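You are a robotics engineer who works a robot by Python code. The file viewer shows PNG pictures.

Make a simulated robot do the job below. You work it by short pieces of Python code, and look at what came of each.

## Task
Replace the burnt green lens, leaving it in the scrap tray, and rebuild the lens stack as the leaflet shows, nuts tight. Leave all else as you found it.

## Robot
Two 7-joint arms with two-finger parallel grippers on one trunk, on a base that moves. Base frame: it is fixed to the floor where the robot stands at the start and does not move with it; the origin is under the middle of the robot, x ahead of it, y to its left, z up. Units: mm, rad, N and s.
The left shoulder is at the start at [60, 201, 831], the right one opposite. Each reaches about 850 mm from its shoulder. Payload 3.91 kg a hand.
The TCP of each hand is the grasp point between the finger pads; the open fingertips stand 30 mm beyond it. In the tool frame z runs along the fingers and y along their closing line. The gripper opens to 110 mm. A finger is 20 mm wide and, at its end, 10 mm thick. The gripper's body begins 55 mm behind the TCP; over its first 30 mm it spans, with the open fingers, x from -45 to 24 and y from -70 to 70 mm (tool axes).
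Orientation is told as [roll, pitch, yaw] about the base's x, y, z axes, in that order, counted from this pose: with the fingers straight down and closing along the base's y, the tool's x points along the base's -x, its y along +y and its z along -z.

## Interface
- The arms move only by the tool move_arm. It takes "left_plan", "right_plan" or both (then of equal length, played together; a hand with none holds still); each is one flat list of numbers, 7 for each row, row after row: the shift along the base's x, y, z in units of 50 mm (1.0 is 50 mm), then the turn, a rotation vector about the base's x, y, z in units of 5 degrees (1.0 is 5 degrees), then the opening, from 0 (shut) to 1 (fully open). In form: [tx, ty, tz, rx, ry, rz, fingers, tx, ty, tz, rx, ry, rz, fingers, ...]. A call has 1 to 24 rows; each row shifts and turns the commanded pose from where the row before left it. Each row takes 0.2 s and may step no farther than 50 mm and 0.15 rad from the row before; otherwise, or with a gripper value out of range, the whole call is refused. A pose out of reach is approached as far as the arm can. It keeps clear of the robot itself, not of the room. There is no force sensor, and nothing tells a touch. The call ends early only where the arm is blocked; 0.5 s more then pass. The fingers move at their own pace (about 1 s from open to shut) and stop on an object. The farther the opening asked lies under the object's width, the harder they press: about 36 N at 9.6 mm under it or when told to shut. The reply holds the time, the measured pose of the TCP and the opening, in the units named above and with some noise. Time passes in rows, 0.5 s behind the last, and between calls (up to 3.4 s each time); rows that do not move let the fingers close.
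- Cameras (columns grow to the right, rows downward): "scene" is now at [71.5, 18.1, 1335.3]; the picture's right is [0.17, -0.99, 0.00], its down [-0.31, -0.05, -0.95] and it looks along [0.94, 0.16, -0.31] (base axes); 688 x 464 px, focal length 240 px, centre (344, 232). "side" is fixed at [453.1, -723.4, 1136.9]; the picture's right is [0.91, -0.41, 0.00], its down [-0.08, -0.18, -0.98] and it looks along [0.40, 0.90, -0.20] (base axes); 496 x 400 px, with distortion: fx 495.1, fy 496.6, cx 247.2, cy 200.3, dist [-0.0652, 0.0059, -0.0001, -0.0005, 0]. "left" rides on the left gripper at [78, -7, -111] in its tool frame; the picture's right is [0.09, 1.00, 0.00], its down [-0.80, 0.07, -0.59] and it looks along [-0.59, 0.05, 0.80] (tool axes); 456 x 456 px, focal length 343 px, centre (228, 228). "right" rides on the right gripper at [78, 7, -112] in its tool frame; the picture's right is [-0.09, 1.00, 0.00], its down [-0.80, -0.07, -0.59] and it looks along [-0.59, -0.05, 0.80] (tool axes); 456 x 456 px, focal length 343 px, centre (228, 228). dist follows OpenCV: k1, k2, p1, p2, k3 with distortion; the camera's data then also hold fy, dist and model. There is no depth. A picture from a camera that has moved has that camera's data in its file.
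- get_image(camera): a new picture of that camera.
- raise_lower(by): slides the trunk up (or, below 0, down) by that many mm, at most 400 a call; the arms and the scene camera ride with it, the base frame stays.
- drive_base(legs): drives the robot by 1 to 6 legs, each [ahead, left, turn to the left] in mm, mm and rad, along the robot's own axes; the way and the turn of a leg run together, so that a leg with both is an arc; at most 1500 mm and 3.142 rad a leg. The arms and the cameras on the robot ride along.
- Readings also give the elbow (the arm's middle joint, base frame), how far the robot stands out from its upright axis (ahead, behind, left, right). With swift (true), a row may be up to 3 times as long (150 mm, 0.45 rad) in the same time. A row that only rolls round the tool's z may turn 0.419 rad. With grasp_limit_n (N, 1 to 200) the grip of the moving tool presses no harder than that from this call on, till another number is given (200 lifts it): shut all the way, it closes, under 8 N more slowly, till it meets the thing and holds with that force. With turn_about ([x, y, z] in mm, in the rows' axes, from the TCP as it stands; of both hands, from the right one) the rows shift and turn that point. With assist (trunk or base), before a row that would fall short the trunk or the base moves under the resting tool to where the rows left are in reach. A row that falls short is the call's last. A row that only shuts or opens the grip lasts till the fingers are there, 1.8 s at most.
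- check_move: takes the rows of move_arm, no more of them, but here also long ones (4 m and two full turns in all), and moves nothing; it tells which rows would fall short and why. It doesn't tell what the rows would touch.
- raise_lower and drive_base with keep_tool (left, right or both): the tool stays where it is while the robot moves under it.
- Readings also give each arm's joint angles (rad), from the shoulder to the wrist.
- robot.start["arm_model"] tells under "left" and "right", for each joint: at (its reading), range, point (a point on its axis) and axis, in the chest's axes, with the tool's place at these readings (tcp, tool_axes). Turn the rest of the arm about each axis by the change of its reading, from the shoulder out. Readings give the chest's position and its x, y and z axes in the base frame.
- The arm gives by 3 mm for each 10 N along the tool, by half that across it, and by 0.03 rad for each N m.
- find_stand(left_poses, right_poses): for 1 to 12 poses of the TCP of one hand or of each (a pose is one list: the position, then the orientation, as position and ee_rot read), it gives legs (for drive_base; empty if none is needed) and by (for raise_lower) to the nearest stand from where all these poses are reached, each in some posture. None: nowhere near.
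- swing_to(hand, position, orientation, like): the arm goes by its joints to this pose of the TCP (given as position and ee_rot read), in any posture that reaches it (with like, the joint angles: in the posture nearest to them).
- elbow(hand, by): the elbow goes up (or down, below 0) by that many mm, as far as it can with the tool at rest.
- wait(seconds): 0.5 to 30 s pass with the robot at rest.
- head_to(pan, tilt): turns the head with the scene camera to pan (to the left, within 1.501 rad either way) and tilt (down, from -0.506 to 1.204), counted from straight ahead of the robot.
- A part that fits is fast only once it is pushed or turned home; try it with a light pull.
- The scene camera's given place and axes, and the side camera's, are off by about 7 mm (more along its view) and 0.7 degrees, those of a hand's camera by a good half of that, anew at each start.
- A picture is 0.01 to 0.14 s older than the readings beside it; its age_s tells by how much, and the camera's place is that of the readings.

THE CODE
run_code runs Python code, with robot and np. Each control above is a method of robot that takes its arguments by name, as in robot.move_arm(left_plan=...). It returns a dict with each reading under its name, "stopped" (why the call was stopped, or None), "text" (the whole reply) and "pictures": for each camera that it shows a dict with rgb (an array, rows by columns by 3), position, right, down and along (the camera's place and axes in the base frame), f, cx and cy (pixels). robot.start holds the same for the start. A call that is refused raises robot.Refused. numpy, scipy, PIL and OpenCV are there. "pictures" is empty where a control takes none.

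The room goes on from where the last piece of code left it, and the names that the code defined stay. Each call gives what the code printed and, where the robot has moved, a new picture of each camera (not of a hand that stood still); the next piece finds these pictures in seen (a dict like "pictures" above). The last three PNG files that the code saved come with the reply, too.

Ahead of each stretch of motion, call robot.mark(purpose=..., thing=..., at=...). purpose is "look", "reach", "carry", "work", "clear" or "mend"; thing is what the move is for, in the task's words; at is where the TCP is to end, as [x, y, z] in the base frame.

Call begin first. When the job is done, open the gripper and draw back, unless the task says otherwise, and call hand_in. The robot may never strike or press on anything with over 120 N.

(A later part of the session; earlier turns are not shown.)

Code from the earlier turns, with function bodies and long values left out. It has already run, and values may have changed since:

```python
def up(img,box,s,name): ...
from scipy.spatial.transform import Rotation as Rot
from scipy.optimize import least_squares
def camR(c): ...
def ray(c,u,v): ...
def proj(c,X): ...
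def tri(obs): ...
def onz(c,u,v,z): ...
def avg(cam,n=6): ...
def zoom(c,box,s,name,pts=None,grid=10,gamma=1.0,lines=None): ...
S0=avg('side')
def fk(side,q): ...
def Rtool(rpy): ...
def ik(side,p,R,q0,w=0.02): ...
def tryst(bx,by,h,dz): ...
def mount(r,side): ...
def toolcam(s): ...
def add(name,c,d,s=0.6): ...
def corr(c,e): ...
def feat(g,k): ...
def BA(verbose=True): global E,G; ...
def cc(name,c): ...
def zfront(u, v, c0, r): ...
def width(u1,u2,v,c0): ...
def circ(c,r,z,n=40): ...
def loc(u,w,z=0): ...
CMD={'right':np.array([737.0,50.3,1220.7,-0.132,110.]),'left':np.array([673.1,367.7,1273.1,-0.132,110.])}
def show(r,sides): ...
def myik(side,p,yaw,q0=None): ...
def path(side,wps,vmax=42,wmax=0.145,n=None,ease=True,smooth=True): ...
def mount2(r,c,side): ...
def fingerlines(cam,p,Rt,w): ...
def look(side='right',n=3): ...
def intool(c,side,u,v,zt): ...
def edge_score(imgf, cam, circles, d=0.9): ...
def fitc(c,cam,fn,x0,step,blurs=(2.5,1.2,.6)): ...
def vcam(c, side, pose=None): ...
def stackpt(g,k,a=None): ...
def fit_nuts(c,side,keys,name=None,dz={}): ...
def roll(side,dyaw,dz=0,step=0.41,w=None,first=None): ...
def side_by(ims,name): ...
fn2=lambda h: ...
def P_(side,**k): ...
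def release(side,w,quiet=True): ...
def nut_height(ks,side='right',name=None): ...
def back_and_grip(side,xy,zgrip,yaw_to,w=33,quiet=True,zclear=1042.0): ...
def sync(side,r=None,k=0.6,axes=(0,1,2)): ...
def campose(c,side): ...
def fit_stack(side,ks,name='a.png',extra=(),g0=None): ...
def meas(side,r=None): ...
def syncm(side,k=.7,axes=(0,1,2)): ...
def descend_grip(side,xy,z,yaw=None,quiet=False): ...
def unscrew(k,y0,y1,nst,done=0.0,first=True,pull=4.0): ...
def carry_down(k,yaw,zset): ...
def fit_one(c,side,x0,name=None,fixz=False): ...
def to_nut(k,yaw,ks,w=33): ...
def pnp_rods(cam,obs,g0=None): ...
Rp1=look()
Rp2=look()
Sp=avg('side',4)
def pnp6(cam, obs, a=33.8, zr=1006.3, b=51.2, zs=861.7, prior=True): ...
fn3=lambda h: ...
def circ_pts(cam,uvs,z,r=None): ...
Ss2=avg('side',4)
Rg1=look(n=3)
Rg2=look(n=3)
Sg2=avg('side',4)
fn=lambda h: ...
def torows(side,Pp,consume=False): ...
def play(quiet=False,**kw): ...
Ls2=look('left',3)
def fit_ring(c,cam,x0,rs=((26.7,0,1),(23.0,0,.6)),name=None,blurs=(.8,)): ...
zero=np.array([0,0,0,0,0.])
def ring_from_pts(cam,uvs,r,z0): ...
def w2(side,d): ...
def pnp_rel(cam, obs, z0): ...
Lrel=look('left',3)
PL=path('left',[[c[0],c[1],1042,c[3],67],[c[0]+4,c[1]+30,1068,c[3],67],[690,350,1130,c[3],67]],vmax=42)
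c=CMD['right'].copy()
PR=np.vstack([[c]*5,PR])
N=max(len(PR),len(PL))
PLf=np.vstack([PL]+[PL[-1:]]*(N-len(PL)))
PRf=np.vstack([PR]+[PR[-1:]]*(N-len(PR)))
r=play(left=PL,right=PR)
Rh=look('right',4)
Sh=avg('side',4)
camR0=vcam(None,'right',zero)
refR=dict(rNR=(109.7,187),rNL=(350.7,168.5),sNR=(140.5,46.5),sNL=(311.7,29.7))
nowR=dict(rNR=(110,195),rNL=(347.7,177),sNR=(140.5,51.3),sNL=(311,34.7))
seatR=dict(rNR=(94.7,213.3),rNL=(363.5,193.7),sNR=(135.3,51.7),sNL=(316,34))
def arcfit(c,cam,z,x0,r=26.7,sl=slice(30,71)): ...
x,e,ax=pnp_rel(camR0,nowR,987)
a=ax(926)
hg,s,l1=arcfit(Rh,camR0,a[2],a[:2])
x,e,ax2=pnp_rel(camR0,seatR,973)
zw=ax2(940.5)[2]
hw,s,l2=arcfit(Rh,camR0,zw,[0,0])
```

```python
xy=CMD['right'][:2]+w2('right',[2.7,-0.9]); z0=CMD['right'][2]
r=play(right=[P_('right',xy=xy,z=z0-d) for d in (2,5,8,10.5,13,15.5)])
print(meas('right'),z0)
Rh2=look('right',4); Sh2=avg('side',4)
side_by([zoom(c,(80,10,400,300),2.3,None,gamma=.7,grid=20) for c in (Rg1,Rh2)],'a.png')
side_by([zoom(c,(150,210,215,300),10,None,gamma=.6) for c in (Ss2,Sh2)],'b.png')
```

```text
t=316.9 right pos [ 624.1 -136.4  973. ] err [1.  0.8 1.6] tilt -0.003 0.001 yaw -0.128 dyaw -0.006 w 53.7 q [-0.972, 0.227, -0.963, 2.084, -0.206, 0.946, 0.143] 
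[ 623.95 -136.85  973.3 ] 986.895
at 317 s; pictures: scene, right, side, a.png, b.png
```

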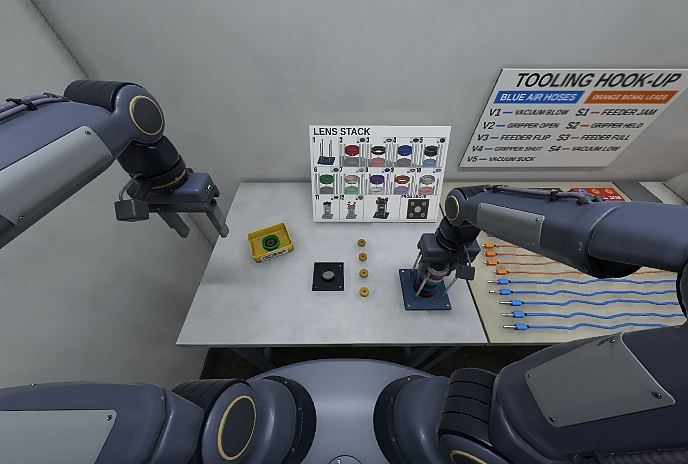

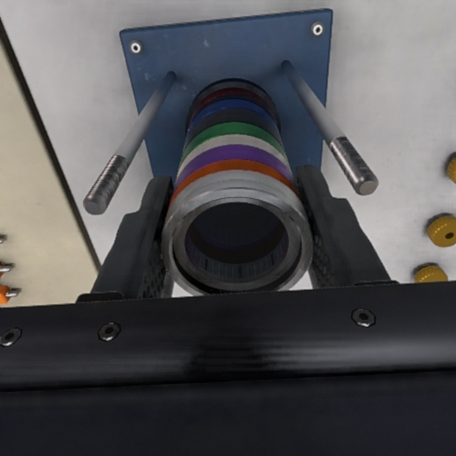

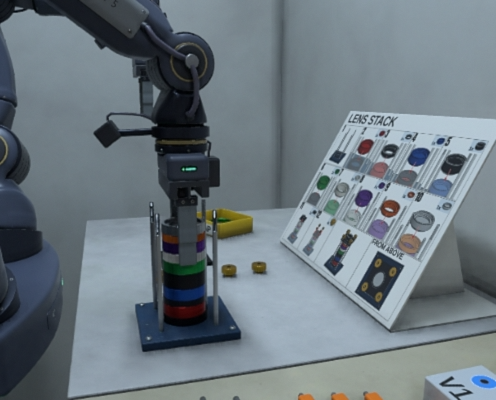

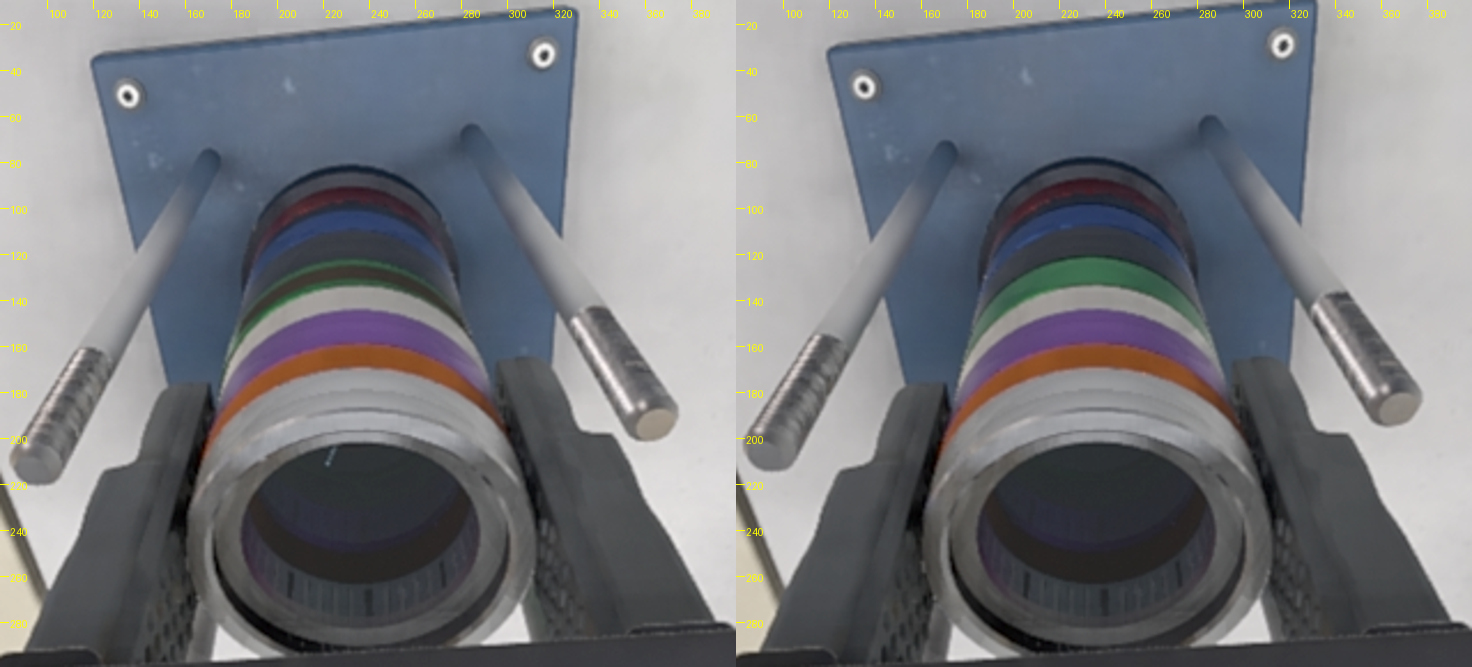

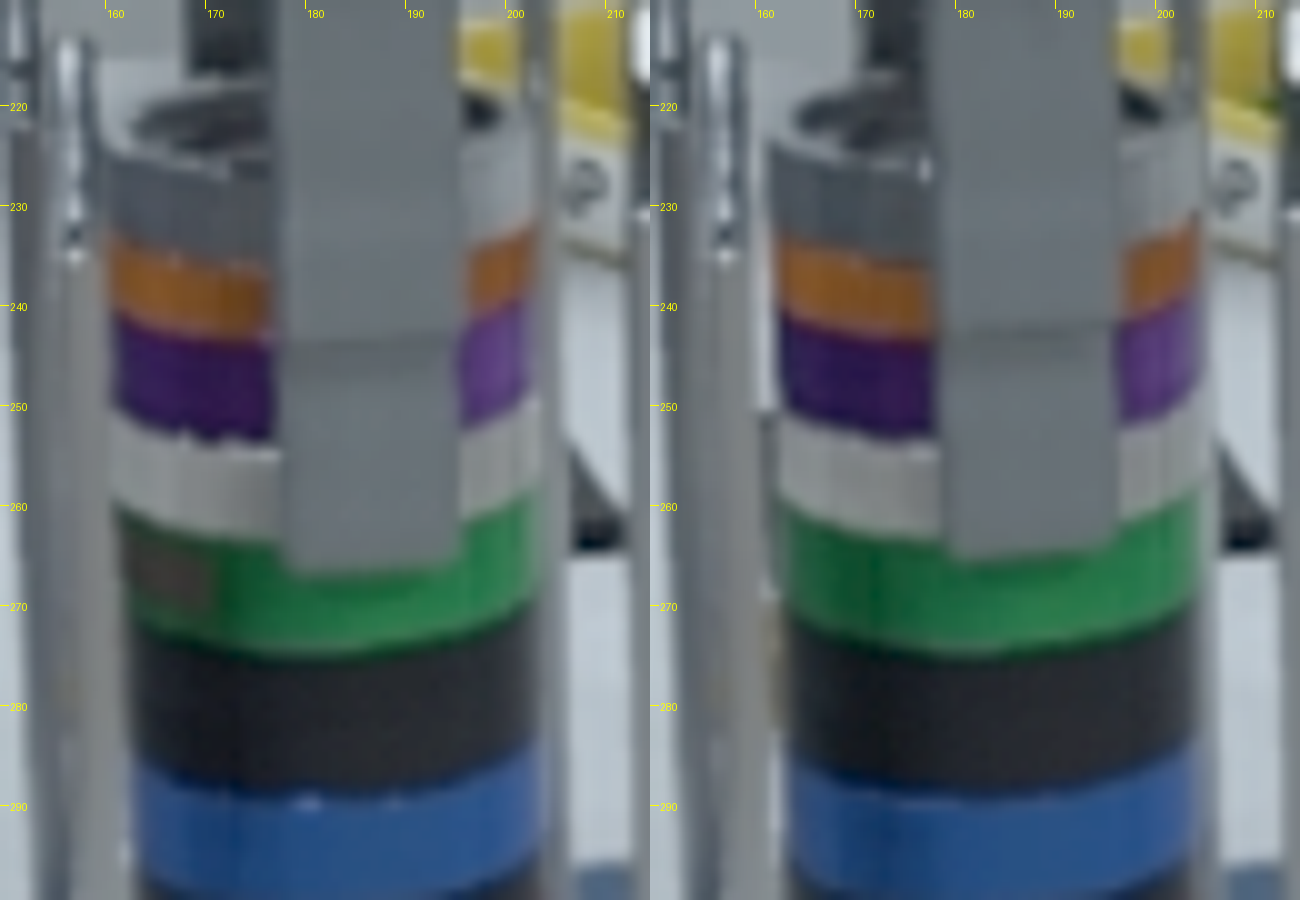

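```python
robot.mark(purpose='clear',thing='white, purple, orange and grey rings',at=[623,-137,1045])
r=play(right=[P_('right',dz=1.2),P_('right',dz=1.2,w=68)])
if r['right_width']<65: robot.wait(seconds=.5)
Rrel=look('right',3); syncm('right'); c=CMD['right'].copy()
robot.mark(purpose='reach',thing='top plate',at=[698,120,890])
r=play(right=path('right',[[c[0],c[1],1040,c[3],68],[c[0]+10,c[1]+35,1062,c[3],68],[685,70,1010,c[3],56],[698,120,945,c[3],56],[698,120,913,c[3],56]],vmax=40)); syncm('right')
Rq=look('right',4); Sq=avg('side',5)
zoom(Rq,(100,50,380,290),4.6,'a.png',gamma=.55,grid=20)
side_by([zoom(c,(145,195,225,330),8,None,gamma=.6) for c in (Sp,Sq)],'b.png')
```

```text
t=317.5 right pos [ 624.2 -137.2  972.4] err [ 1.1 -0.  -0.2] tilt -0.003 0.003 yaw -0.128 dyaw -0.006 w 67.6 q [-0.965, 0.236, -0.96, 2.082, -0.199, 0.941, 0.138] 
t=320.9 right pos [697.9 120.7 912.2] err [-0.1  0.7 -0.8] tilt -0.003 -0.001 yaw -0.128 dyaw -0.004 w 55.6 q [-1.079, 0.85, -0.581, 1.728, 0.183, 0.88, 0.489]
at 321 s; pictures: scene, right, side, a.png, b.png
```

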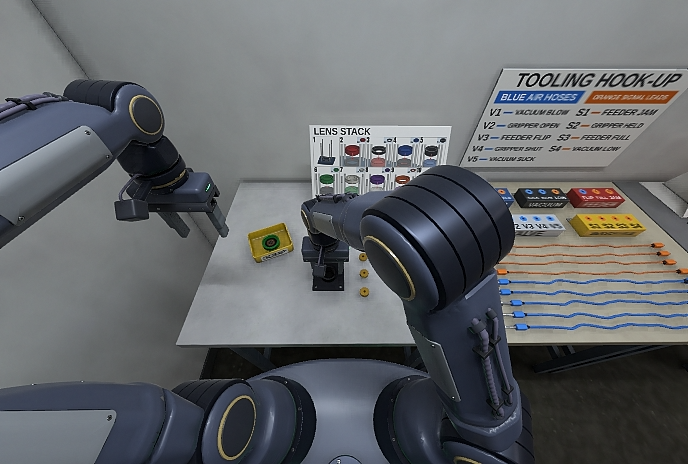

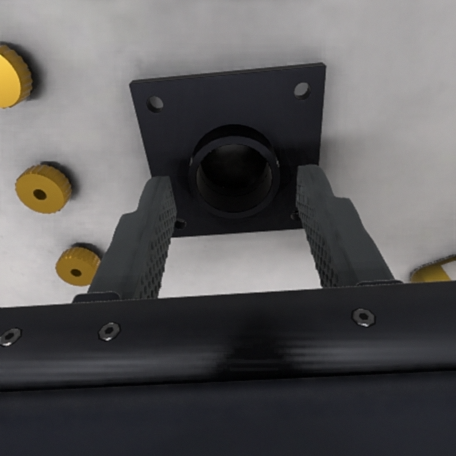

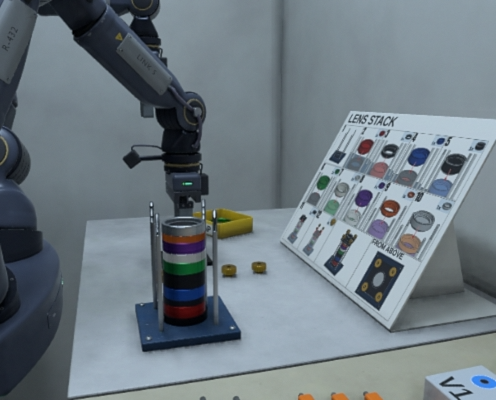

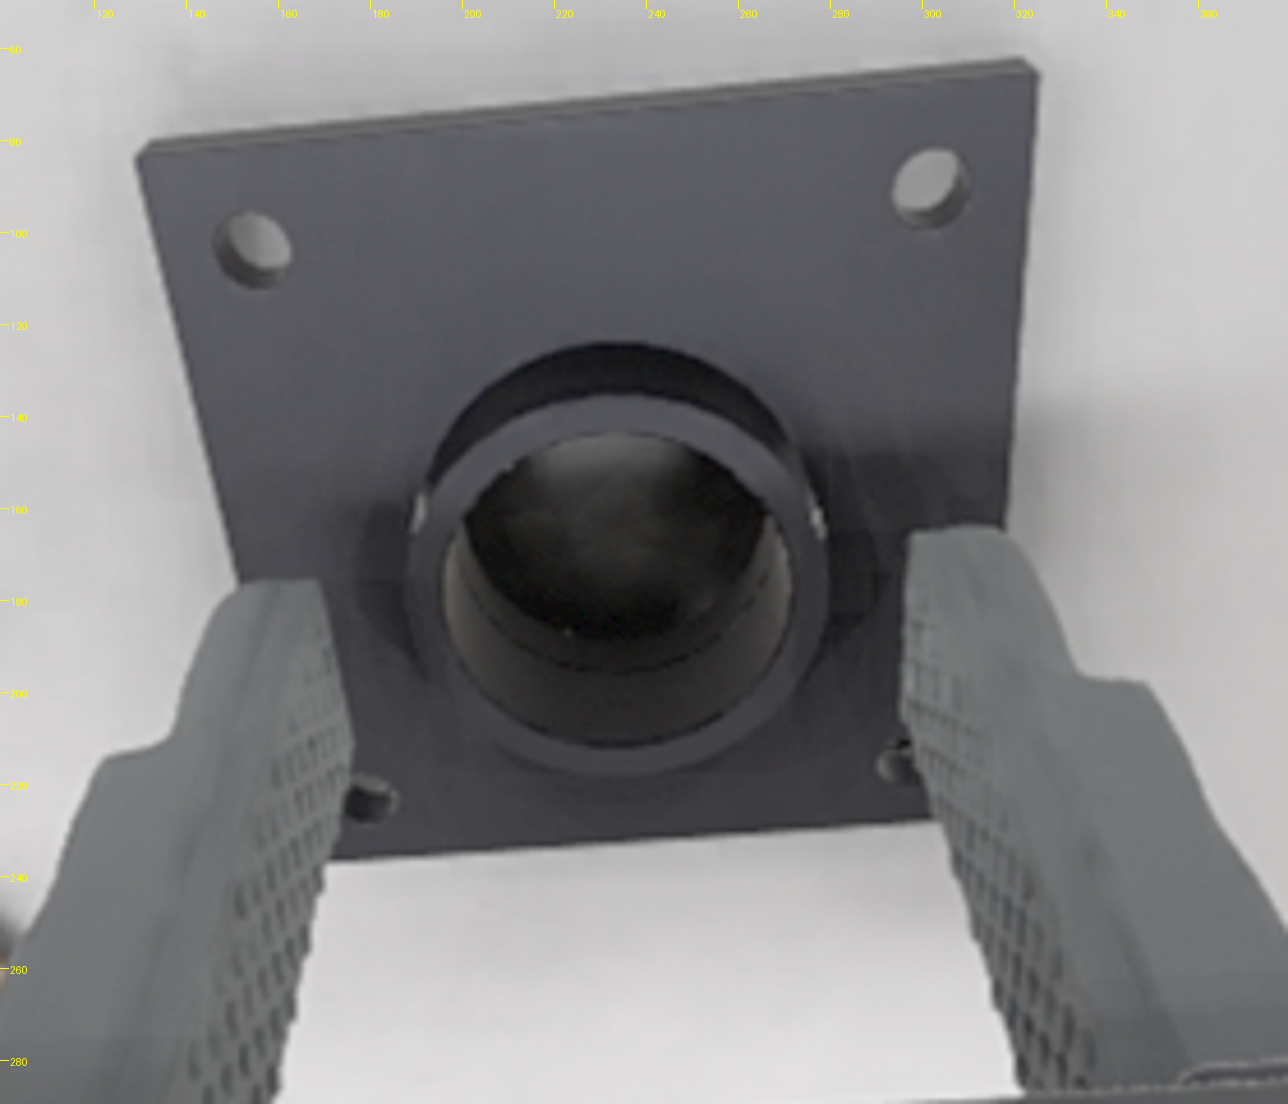

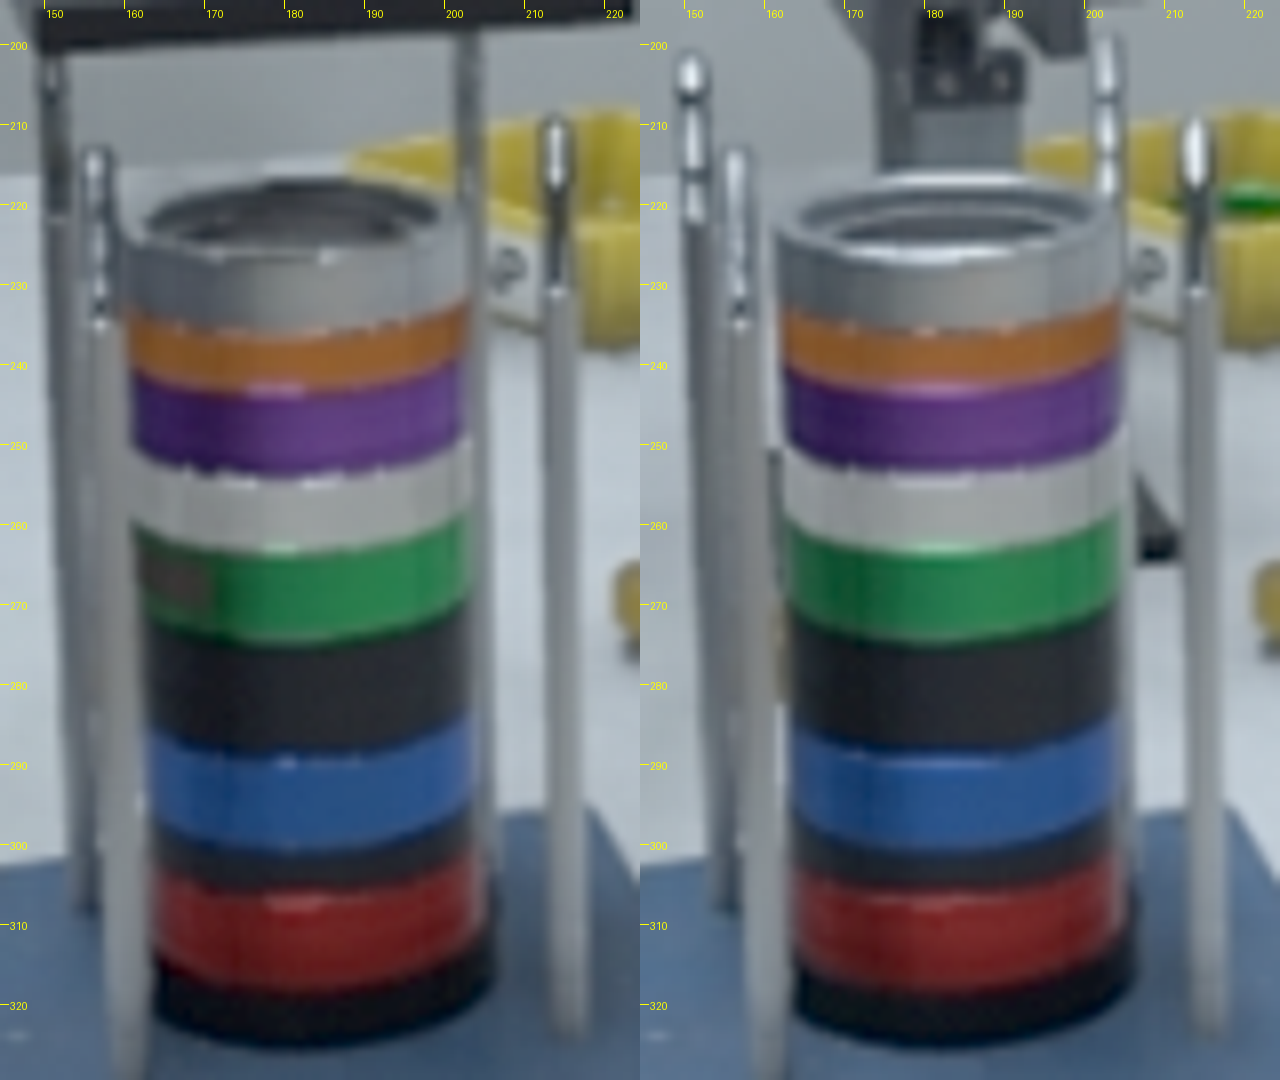

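```python
def plate_fit(c,x0,keys=('NR','NL'),name=None):
    def fn(g):
        L=[(circ(stackpt(g,k),4.0,g[2],40),1) for k in keys]
        L+=[(circ(g[:2],17.9,g[2]+15,100),1.5),(circ(g[:2],21.5,g[2]+15,100)[25:76],.7),(circ(g[:2],21.5,g[2],100)[32:69],.7)]
        return L
    g,s=fitc(c,camR0,fn,x0,[.6,.6,.6,.01],blurs=(1.0,.6))
    return g,s,[proj(camR0,X) for X,w in fn(g)]
g1,e=pnp_rods(camR0,dict(NR=(154.5,103.7),NL=(302,90.2),FR=(179,223)),[0,0,-56,0]); print(g1.round(3).tolist(),e)
g0,e=pnp_rods(camR0,dict(NR=(146.5,120.3),NL=(311.5,105.7)),[0,0,-34,0]); print(g0.round(3).tolist(),e)
ga,s,la=plate_fit(Rq,g1); print('now',ga.round(3).tolist(),s)
gb,s,lb=plate_fit(Rp2,g0); print('held',gb.round(3).tolist(),s)
side_by([zoom(Rq,(120,60,340,250),3.4,None,gamma=.55,lines=la,grid=20),zoom(Rp2,(120,60,340,250),3.4,None,gamma=.55,lines=lb,grid=20)],'a.png')
```

```text
[-0.374, 0.273, -55.902, 0.001] [ 0.04 -0.16 -0.1   0.04  0.07  0.14]
[0.395, 0.347, -34.732, 0.001] [ 0.  0. -0. -0.]
now [-0.272, 0.189, -55.555, -0.001] 2.7293878422062177
held [0.303, 0.189, -33.911, -0.0] 3.2160958440619916
at 321 s; pictures: a.png
```

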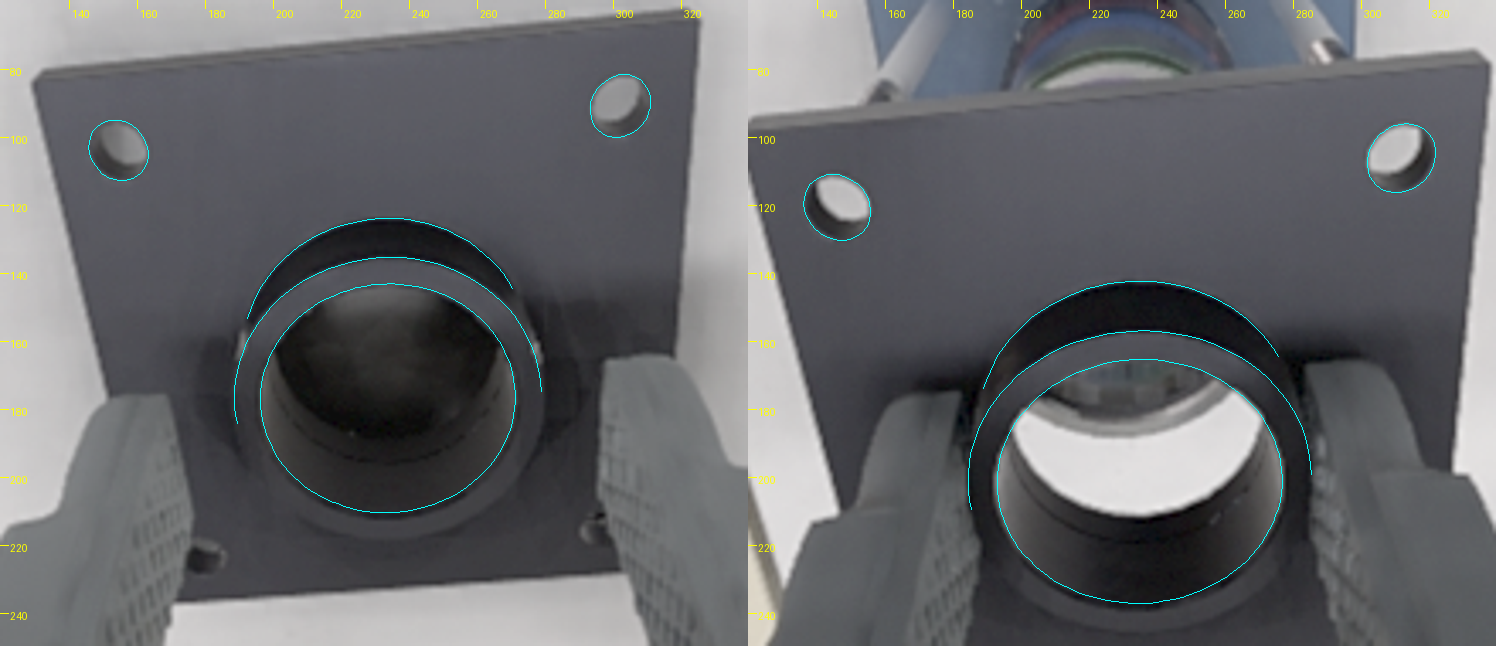

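```python
d=ga-gb; xy=CMD['right'][:2]+w2('right',d)
r=descend_grip('right',xy,CMD['right'][2]+d[2])
assert 41<r['right_width']<45
Rq2=look('right',3); gc,s,lc=plate_fit(Rq2,gb); print('in hand',gc.round(3).tolist(),s)
syncm('right'); c=CMD['right'].copy()
robot.mark(purpose='carry',thing='top plate',at=[623.5,-136.5,1028.5])
PR=path('right',[[c[0],c[1],925,c[3],0],[680,55,1035,c[3],0],[645,-60,1070,c[3],0],[624,-135,1064,c[3],0]],vmax=38)
PR=np.vstack([PR,[[623.5,-136.5,1057,c[3],0],[623.5,-136.5,1052,c[3],0]]])
print(PR[:,:3].round().tolist())
r=play(right=PR); syncm('right')
Rq3=look('right',4); Sq3=avg('side',5)
zoom(Rq3,(100,0,360,160),5.5,'a.png',gamma=.6,grid=20)
zoom(Sq3,(135,175,235,240),12,'b.png',gamma=.6)
```

```text
t=323.0 right pos [697.  119.  891.1] err [-1.  -1.4  0.5] tilt 0.000 0.003 yaw -0.128 dyaw -0.004 w 43.5 q [-1.066, 0.887, -0.579, 1.752, 0.218, 0.822, 0.459] 
in hand [1.378, 0.131, -34.768, -0.001] 2.752161900601337
[[697.0, 120.0, 910.0], [697.0, 117.0, 944.0], [693.0, 105.0, 976.0], [689.0, 86.0, 1005.0], [682.0, 63.0, 1029.0], [674.0, 34.0, 1047.0], [664.0, 3.0, 1059.0], [654.0, -29.0, 1067.0], [644.0, -62.0, 1070.0], [635.0, -95.0, 1069.0], [628.0, -122.0, 1066.0], [624.0, -135.0, 1064.0], [624.0, -136.0, 1057.0], [624.0, -136.0, 1052.0]]
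t=327.0 right pos [ 624.6 -135.7 1053.3] err [1.1 0.8 1.3] tilt 0.001 0.003 yaw -0.128 dyaw -0.005 w 43.5 q [-1.086, 0.054, -0.915, 1.925, -0.314, 1.262, 0.279]
at 327 s; pictures: scene, right, side, a.png, b.png
```

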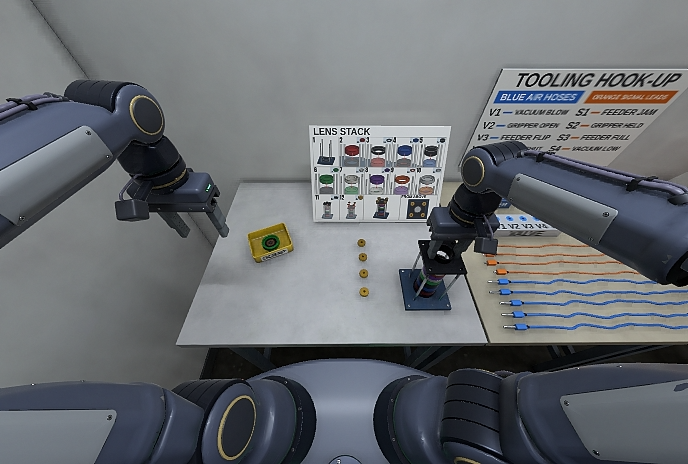

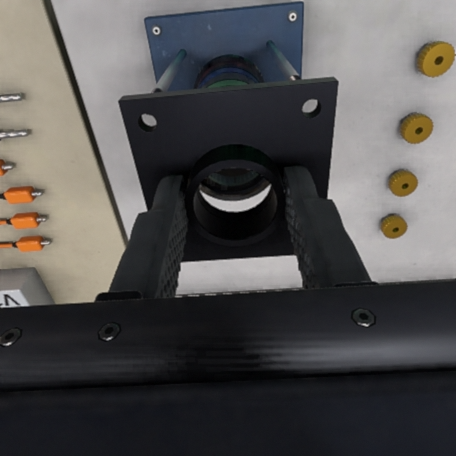

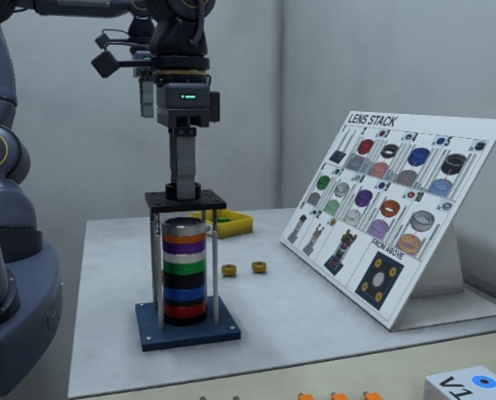

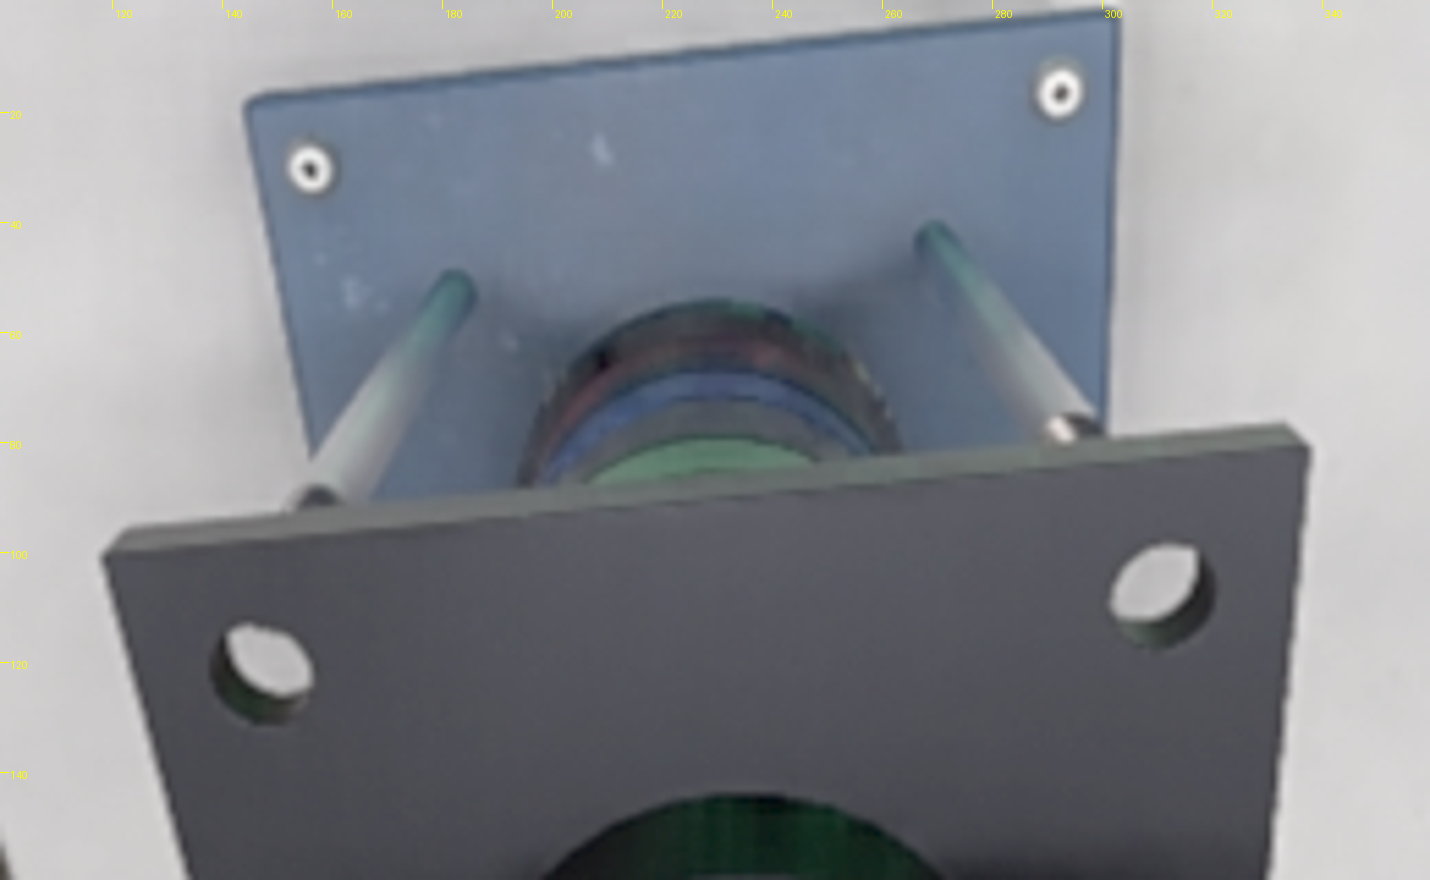

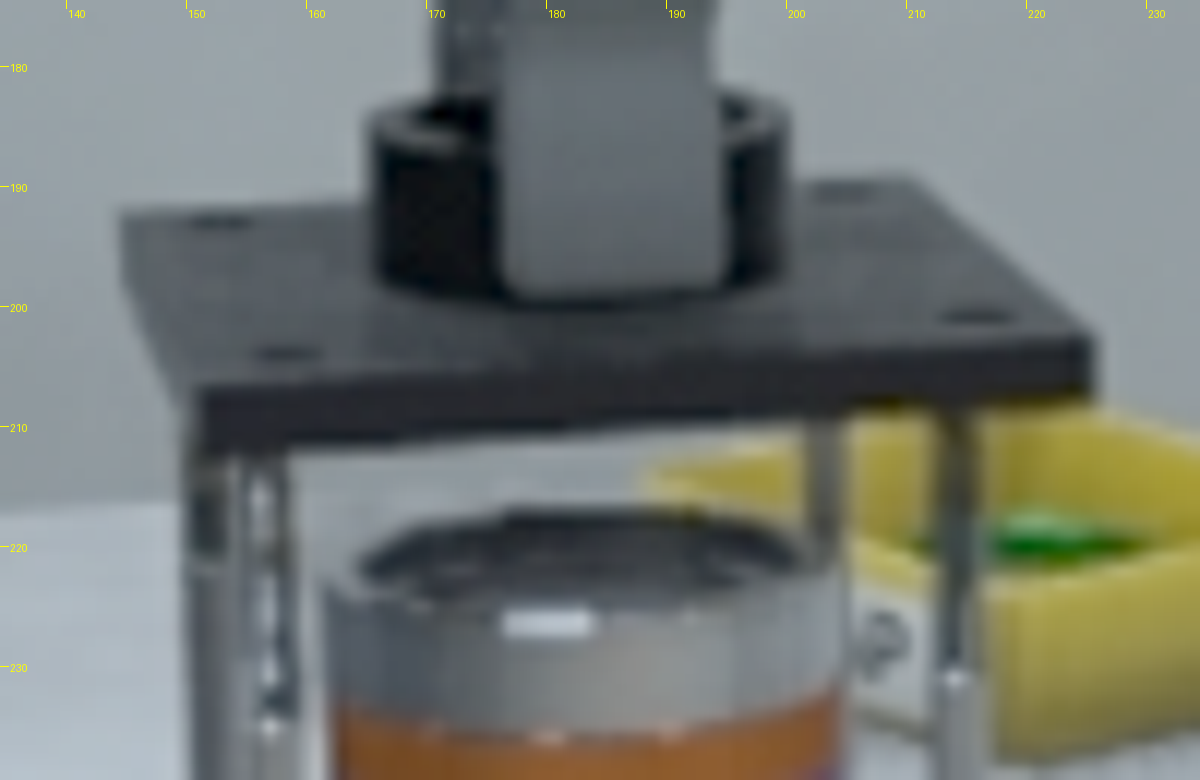

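```python
def rodfit(c,x0,z0):
    # edges of the two near rods and the two near screws, in the hand's frame
    def fn(x):
        R=Rot.from_rotvec([x[4],x[5],0]).as_matrix()@Rot.from_euler('z',x[3]).as_matrix(); o=np.array([x[0],x[1],1006.3+x[2]-z0]); L=[]
        for sy in (-1,1):
            for sg in (-1,1):
                zz=np.linspace(868,975,40); P0=np.array([o+R@[-33.8,sy*33.8,z-1006.3] for z in zz])
                v=P0-camR0['position']; t=np.cross(v,R[:,2]); t/=np.linalg.norm(t,axis=1)[:,None]
                L.append((P0+sg*3*t,1))
            L.append((circ([-51.2,sy*51.2],4.2,861.2-1006.3,40)@R.T+o,1))
        return L
    x,s=fitc(c,camR0,fn,x0,[.5,.5,.5,.004,.002,.002],blurs=(.8,))
    return x,s,[proj(camR0,X) for X,w in fn(x)]
x,e,ax=pnp_rel(camR0,dict(sNR=(156,30.2),sNL=(292.5,16.3)),1053); print(x.round(4).tolist())
def pnp_fixed(obs,z0,tilt,dz=None):
    def f(x):
        R=Rot.from_rotvec([*tilt,0]).as_matrix()@Rot.from_euler('z',x[3]).as_matrix(); o=np.array([x[0],x[1],1006.3+x[2]-z0])
        return np.concatenate([proj(camR0,o+R@np.array([px,py,pz-1006.3]))[0]-uv for (px,py,pz),uv in obs])
    s=least_squares(f,[0,0,0,0]); return s.x,s.fun
# height of the thread's start, from a picture with known pose
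x,e,ax=pnp_rel(camR0,refR,987)
for sy,uv in ((-1,(131,143)),(1,(326.5,126))):
    zs_=np.arange(975,990,.25); pp=[proj(camR0,np.r_[ax(z)[:2]+[-36.6,sy*33.8],ax(z)[2]])[0] for z in zs_]; i=np.argmin([abs(p[1]-uv[1]) for p in pp]); print(sy,zs_[i],pp[i])
```

```text
[-0.56, -0.3082, 0.4379, 0.0025, -0.0, -0.0]
-1 980.5 [128.43 143.12]
1 980.25 [328.64 125.97]
at 327 s; pictures: none, as the robot has not moved
```

```python
x,s,L=rodfit(Rq3,[-.3,-.5,.4,0,.003,-.001],1053); print('rods now',x.round(4).tolist(),s)
gc,s,lc=plate_fit(Rq3,gc); print('plate in hand',gc.round(3).tolist(),s)
for tilt in ((0.004,-0.001),(0.001,-0.003),(0,0)):
    xx,e=pnp_fixed([((-51.2,-51.2,861.7),(156,30.2)),((-51.2,51.2,861.7),(292.5,16.3))],1053,tilt); print(tilt,xx.round(3).tolist())
R=Rot.from_rotvec([x[4],x[5],0]).as_matrix()@Rot.from_euler('z',x[3]).as_matrix(); o=np.array([x[0],x[1],1006.3+x[2]-1053])
L+=[proj(camR0,circ([-33.8,sy*33.8],3,980.4-1006.3,30)@R.T+o) for sy in (-1,1)]
zoom(Rq3,(130,5,330,130),7,'a.png',gamma=.6,grid=20,lines=L+lc[:2])
xr,e,_=pnp_rel(camR0,dict(rNR=(136.7,130),rNL=(316,114)),1028.7); print('on rods',xr.round(3).tolist(),plate_fit(Rp1,gb)[0].round(3).tolist())
```

```text
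rods now [-1.2484, -0.6262, -0.7835, -0.0014, 0.0023, 0.0015] 2.5151622961357836
plate in hand [1.211, 0.163, -34.288, -0.002] 3.0238786643536373
(0.004, -0.001) [-0.706, -0.904, 0.505, 0.003]
(0.001, -0.003) [-0.994, -0.457, 0.594, 0.003]
(0, 0) [-0.56, -0.308, 0.438, 0.002]
on rods [-0.455, -0.679, 0.952, 0.003, 0.0, -0.0] [-0.075, 0.154, -32.628, -0.006]
at 327 s; pictures: a.png
```

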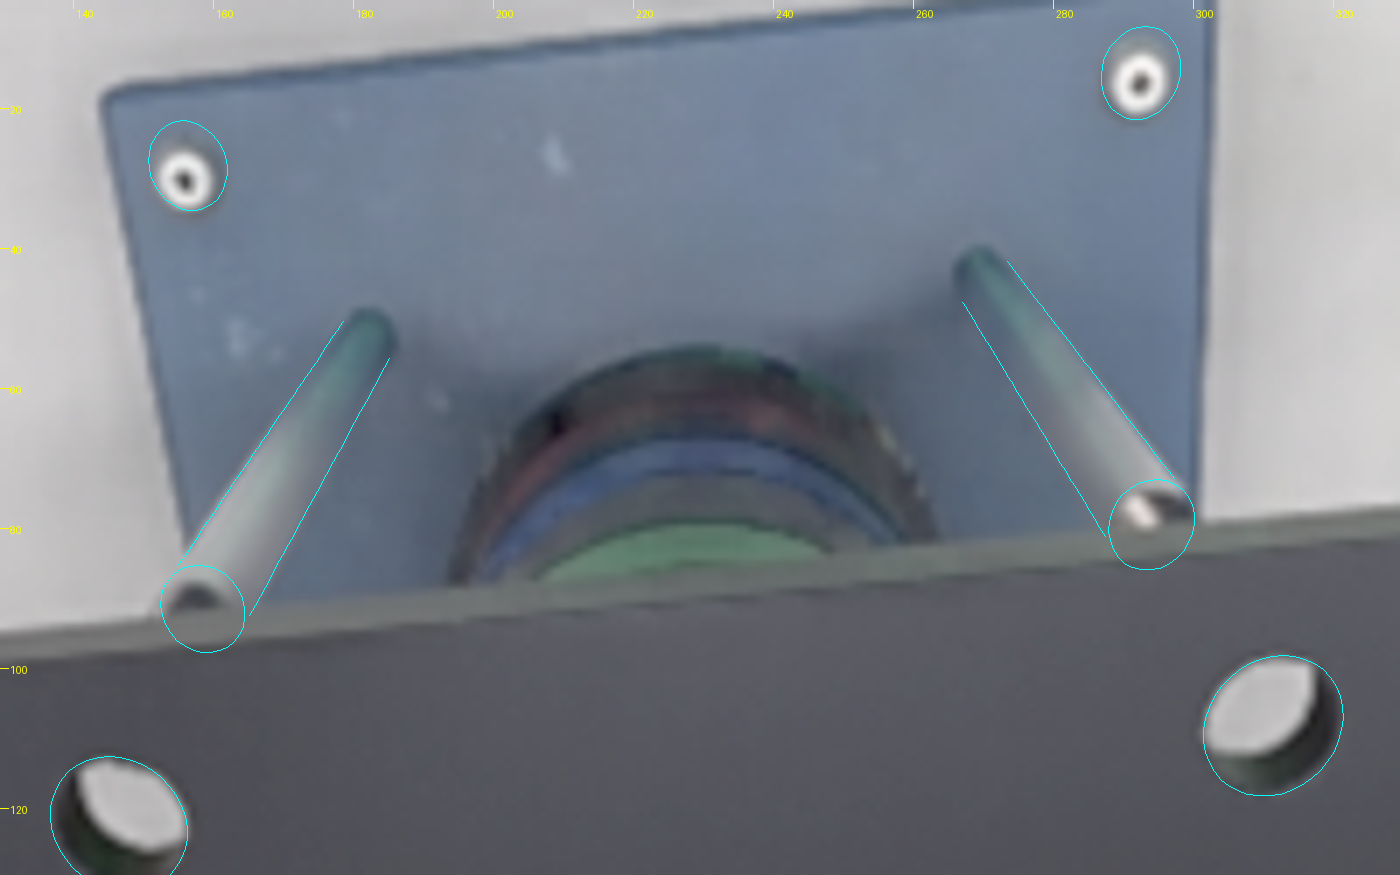

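```python
xy=CMD['right'][:2]+w2('right',[-2.15,-0.75]); z0=CMD['right'][2]; y=CMD['right'][3]+0.003
r=play(right=[P_('right',xy=xy,z=z0-d,yaw=y) for d in (1.5,4,6.5,9,12)])
print(meas('right'),z0)
Rq4=look('right',4); Sq4=avg('side',4)
zoom(Rq4,(100,0,360,160),5.5,'a.png',gamma=.6,grid=20)
zoom(Sq4,(135,175,235,240),12,'b.png',gamma=.6)
```

```text
t=328.2 right pos [ 621.6 -136.8 1040.4] err [-1.   0.4 -0.3] tilt 0.001 0.005 yaw -0.125 dyaw -0.007 w 43.5 q [-1.075, 0.058, -0.918, 1.962, -0.316, 1.22, 0.278] 
[ 621.45 -136.7  1040.45] 1052.735
at 328 s; pictures: scene, right, side, a.png, b.png
```

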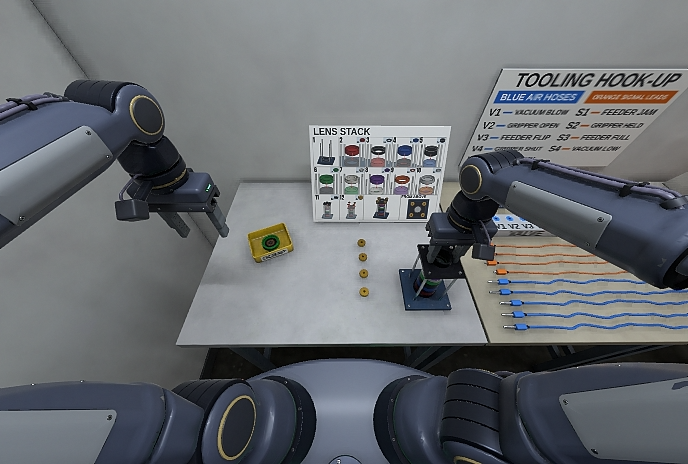

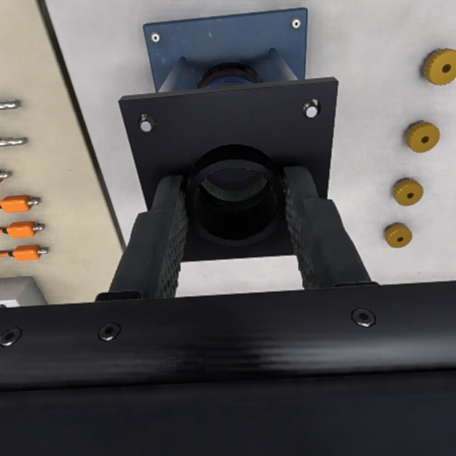

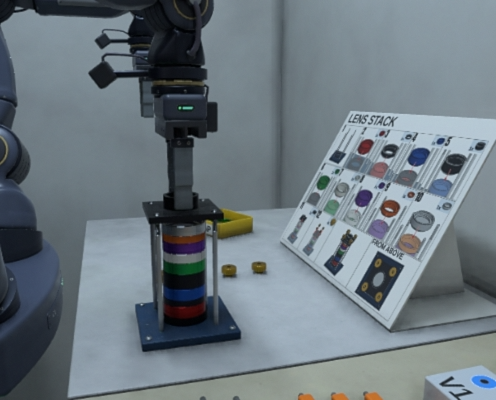

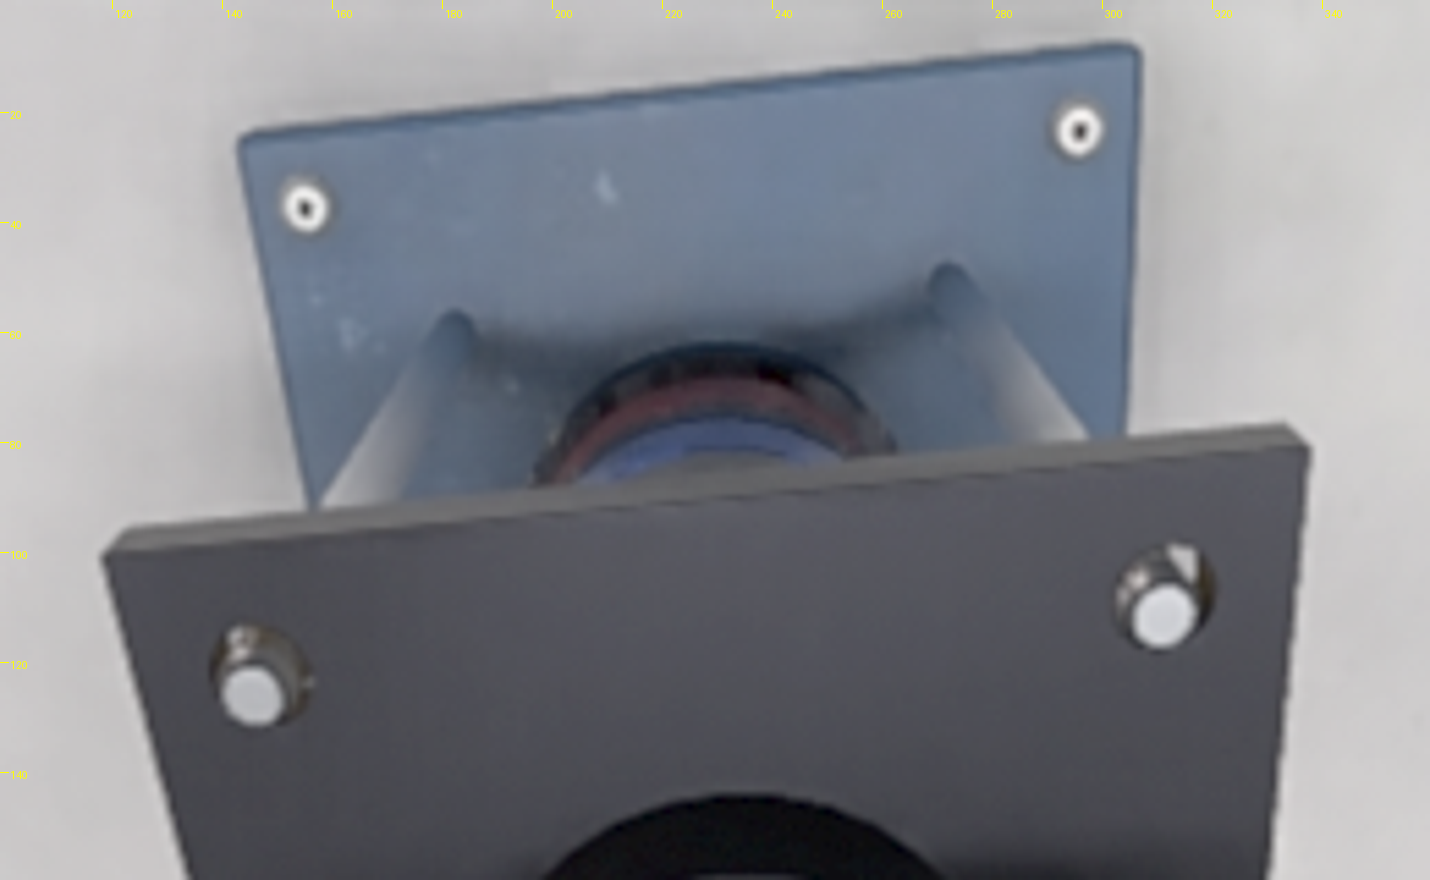

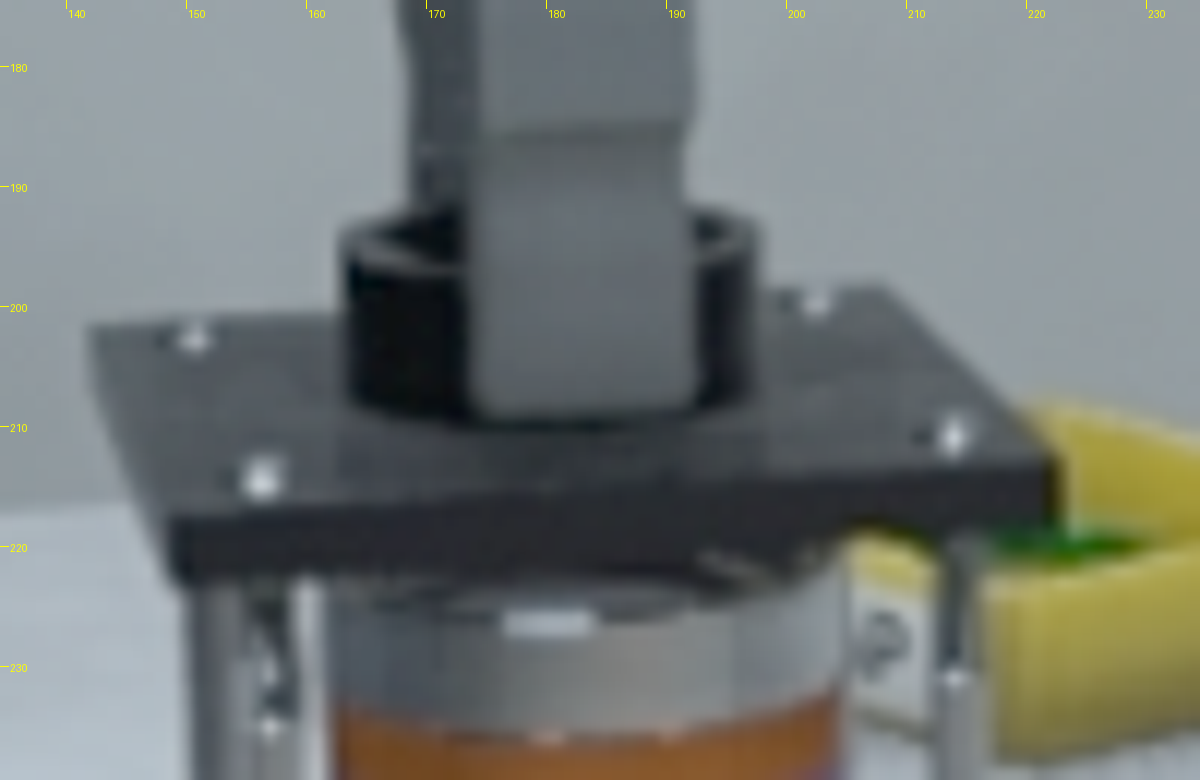

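```python
xy=CMD['right'][:2]+w2('right',[0.7,0]); z0=CMD['right'][2]
r=play(right=[P_('right',xy=xy,z=z0-d) for d in (3.5,7.5,11,13.5)])
print(meas('right'),CMD['right'])
Rq5=look('right',4); Sq5=avg('side',4)
side_by([zoom(c,(100,60,380,300),2.6,None,gamma=.55,grid=20) for c in (Rp1,Rq5)],'a.png')
side_by([zoom(c,(135,190,235,250),7.4,None,gamma=.6) for c in (S0,Sq5)],'b.png')
```

```text
t=329.2 right pos [ 622.5 -136.8 1029.1] err [-0.8  0.5  1.9] tilt -0.002 0.001 yaw -0.125 dyaw -0.008 w 43.5 q [-1.056, 0.082, -0.922, 1.983, -0.307, 1.176, 0.265] 
[ 622.5  -136.95 1029.4 ] [ 623.33 -137.3  1027.23   -0.12    0.  ]
at 329 s; pictures: scene, right, side, a.png, b.png
```

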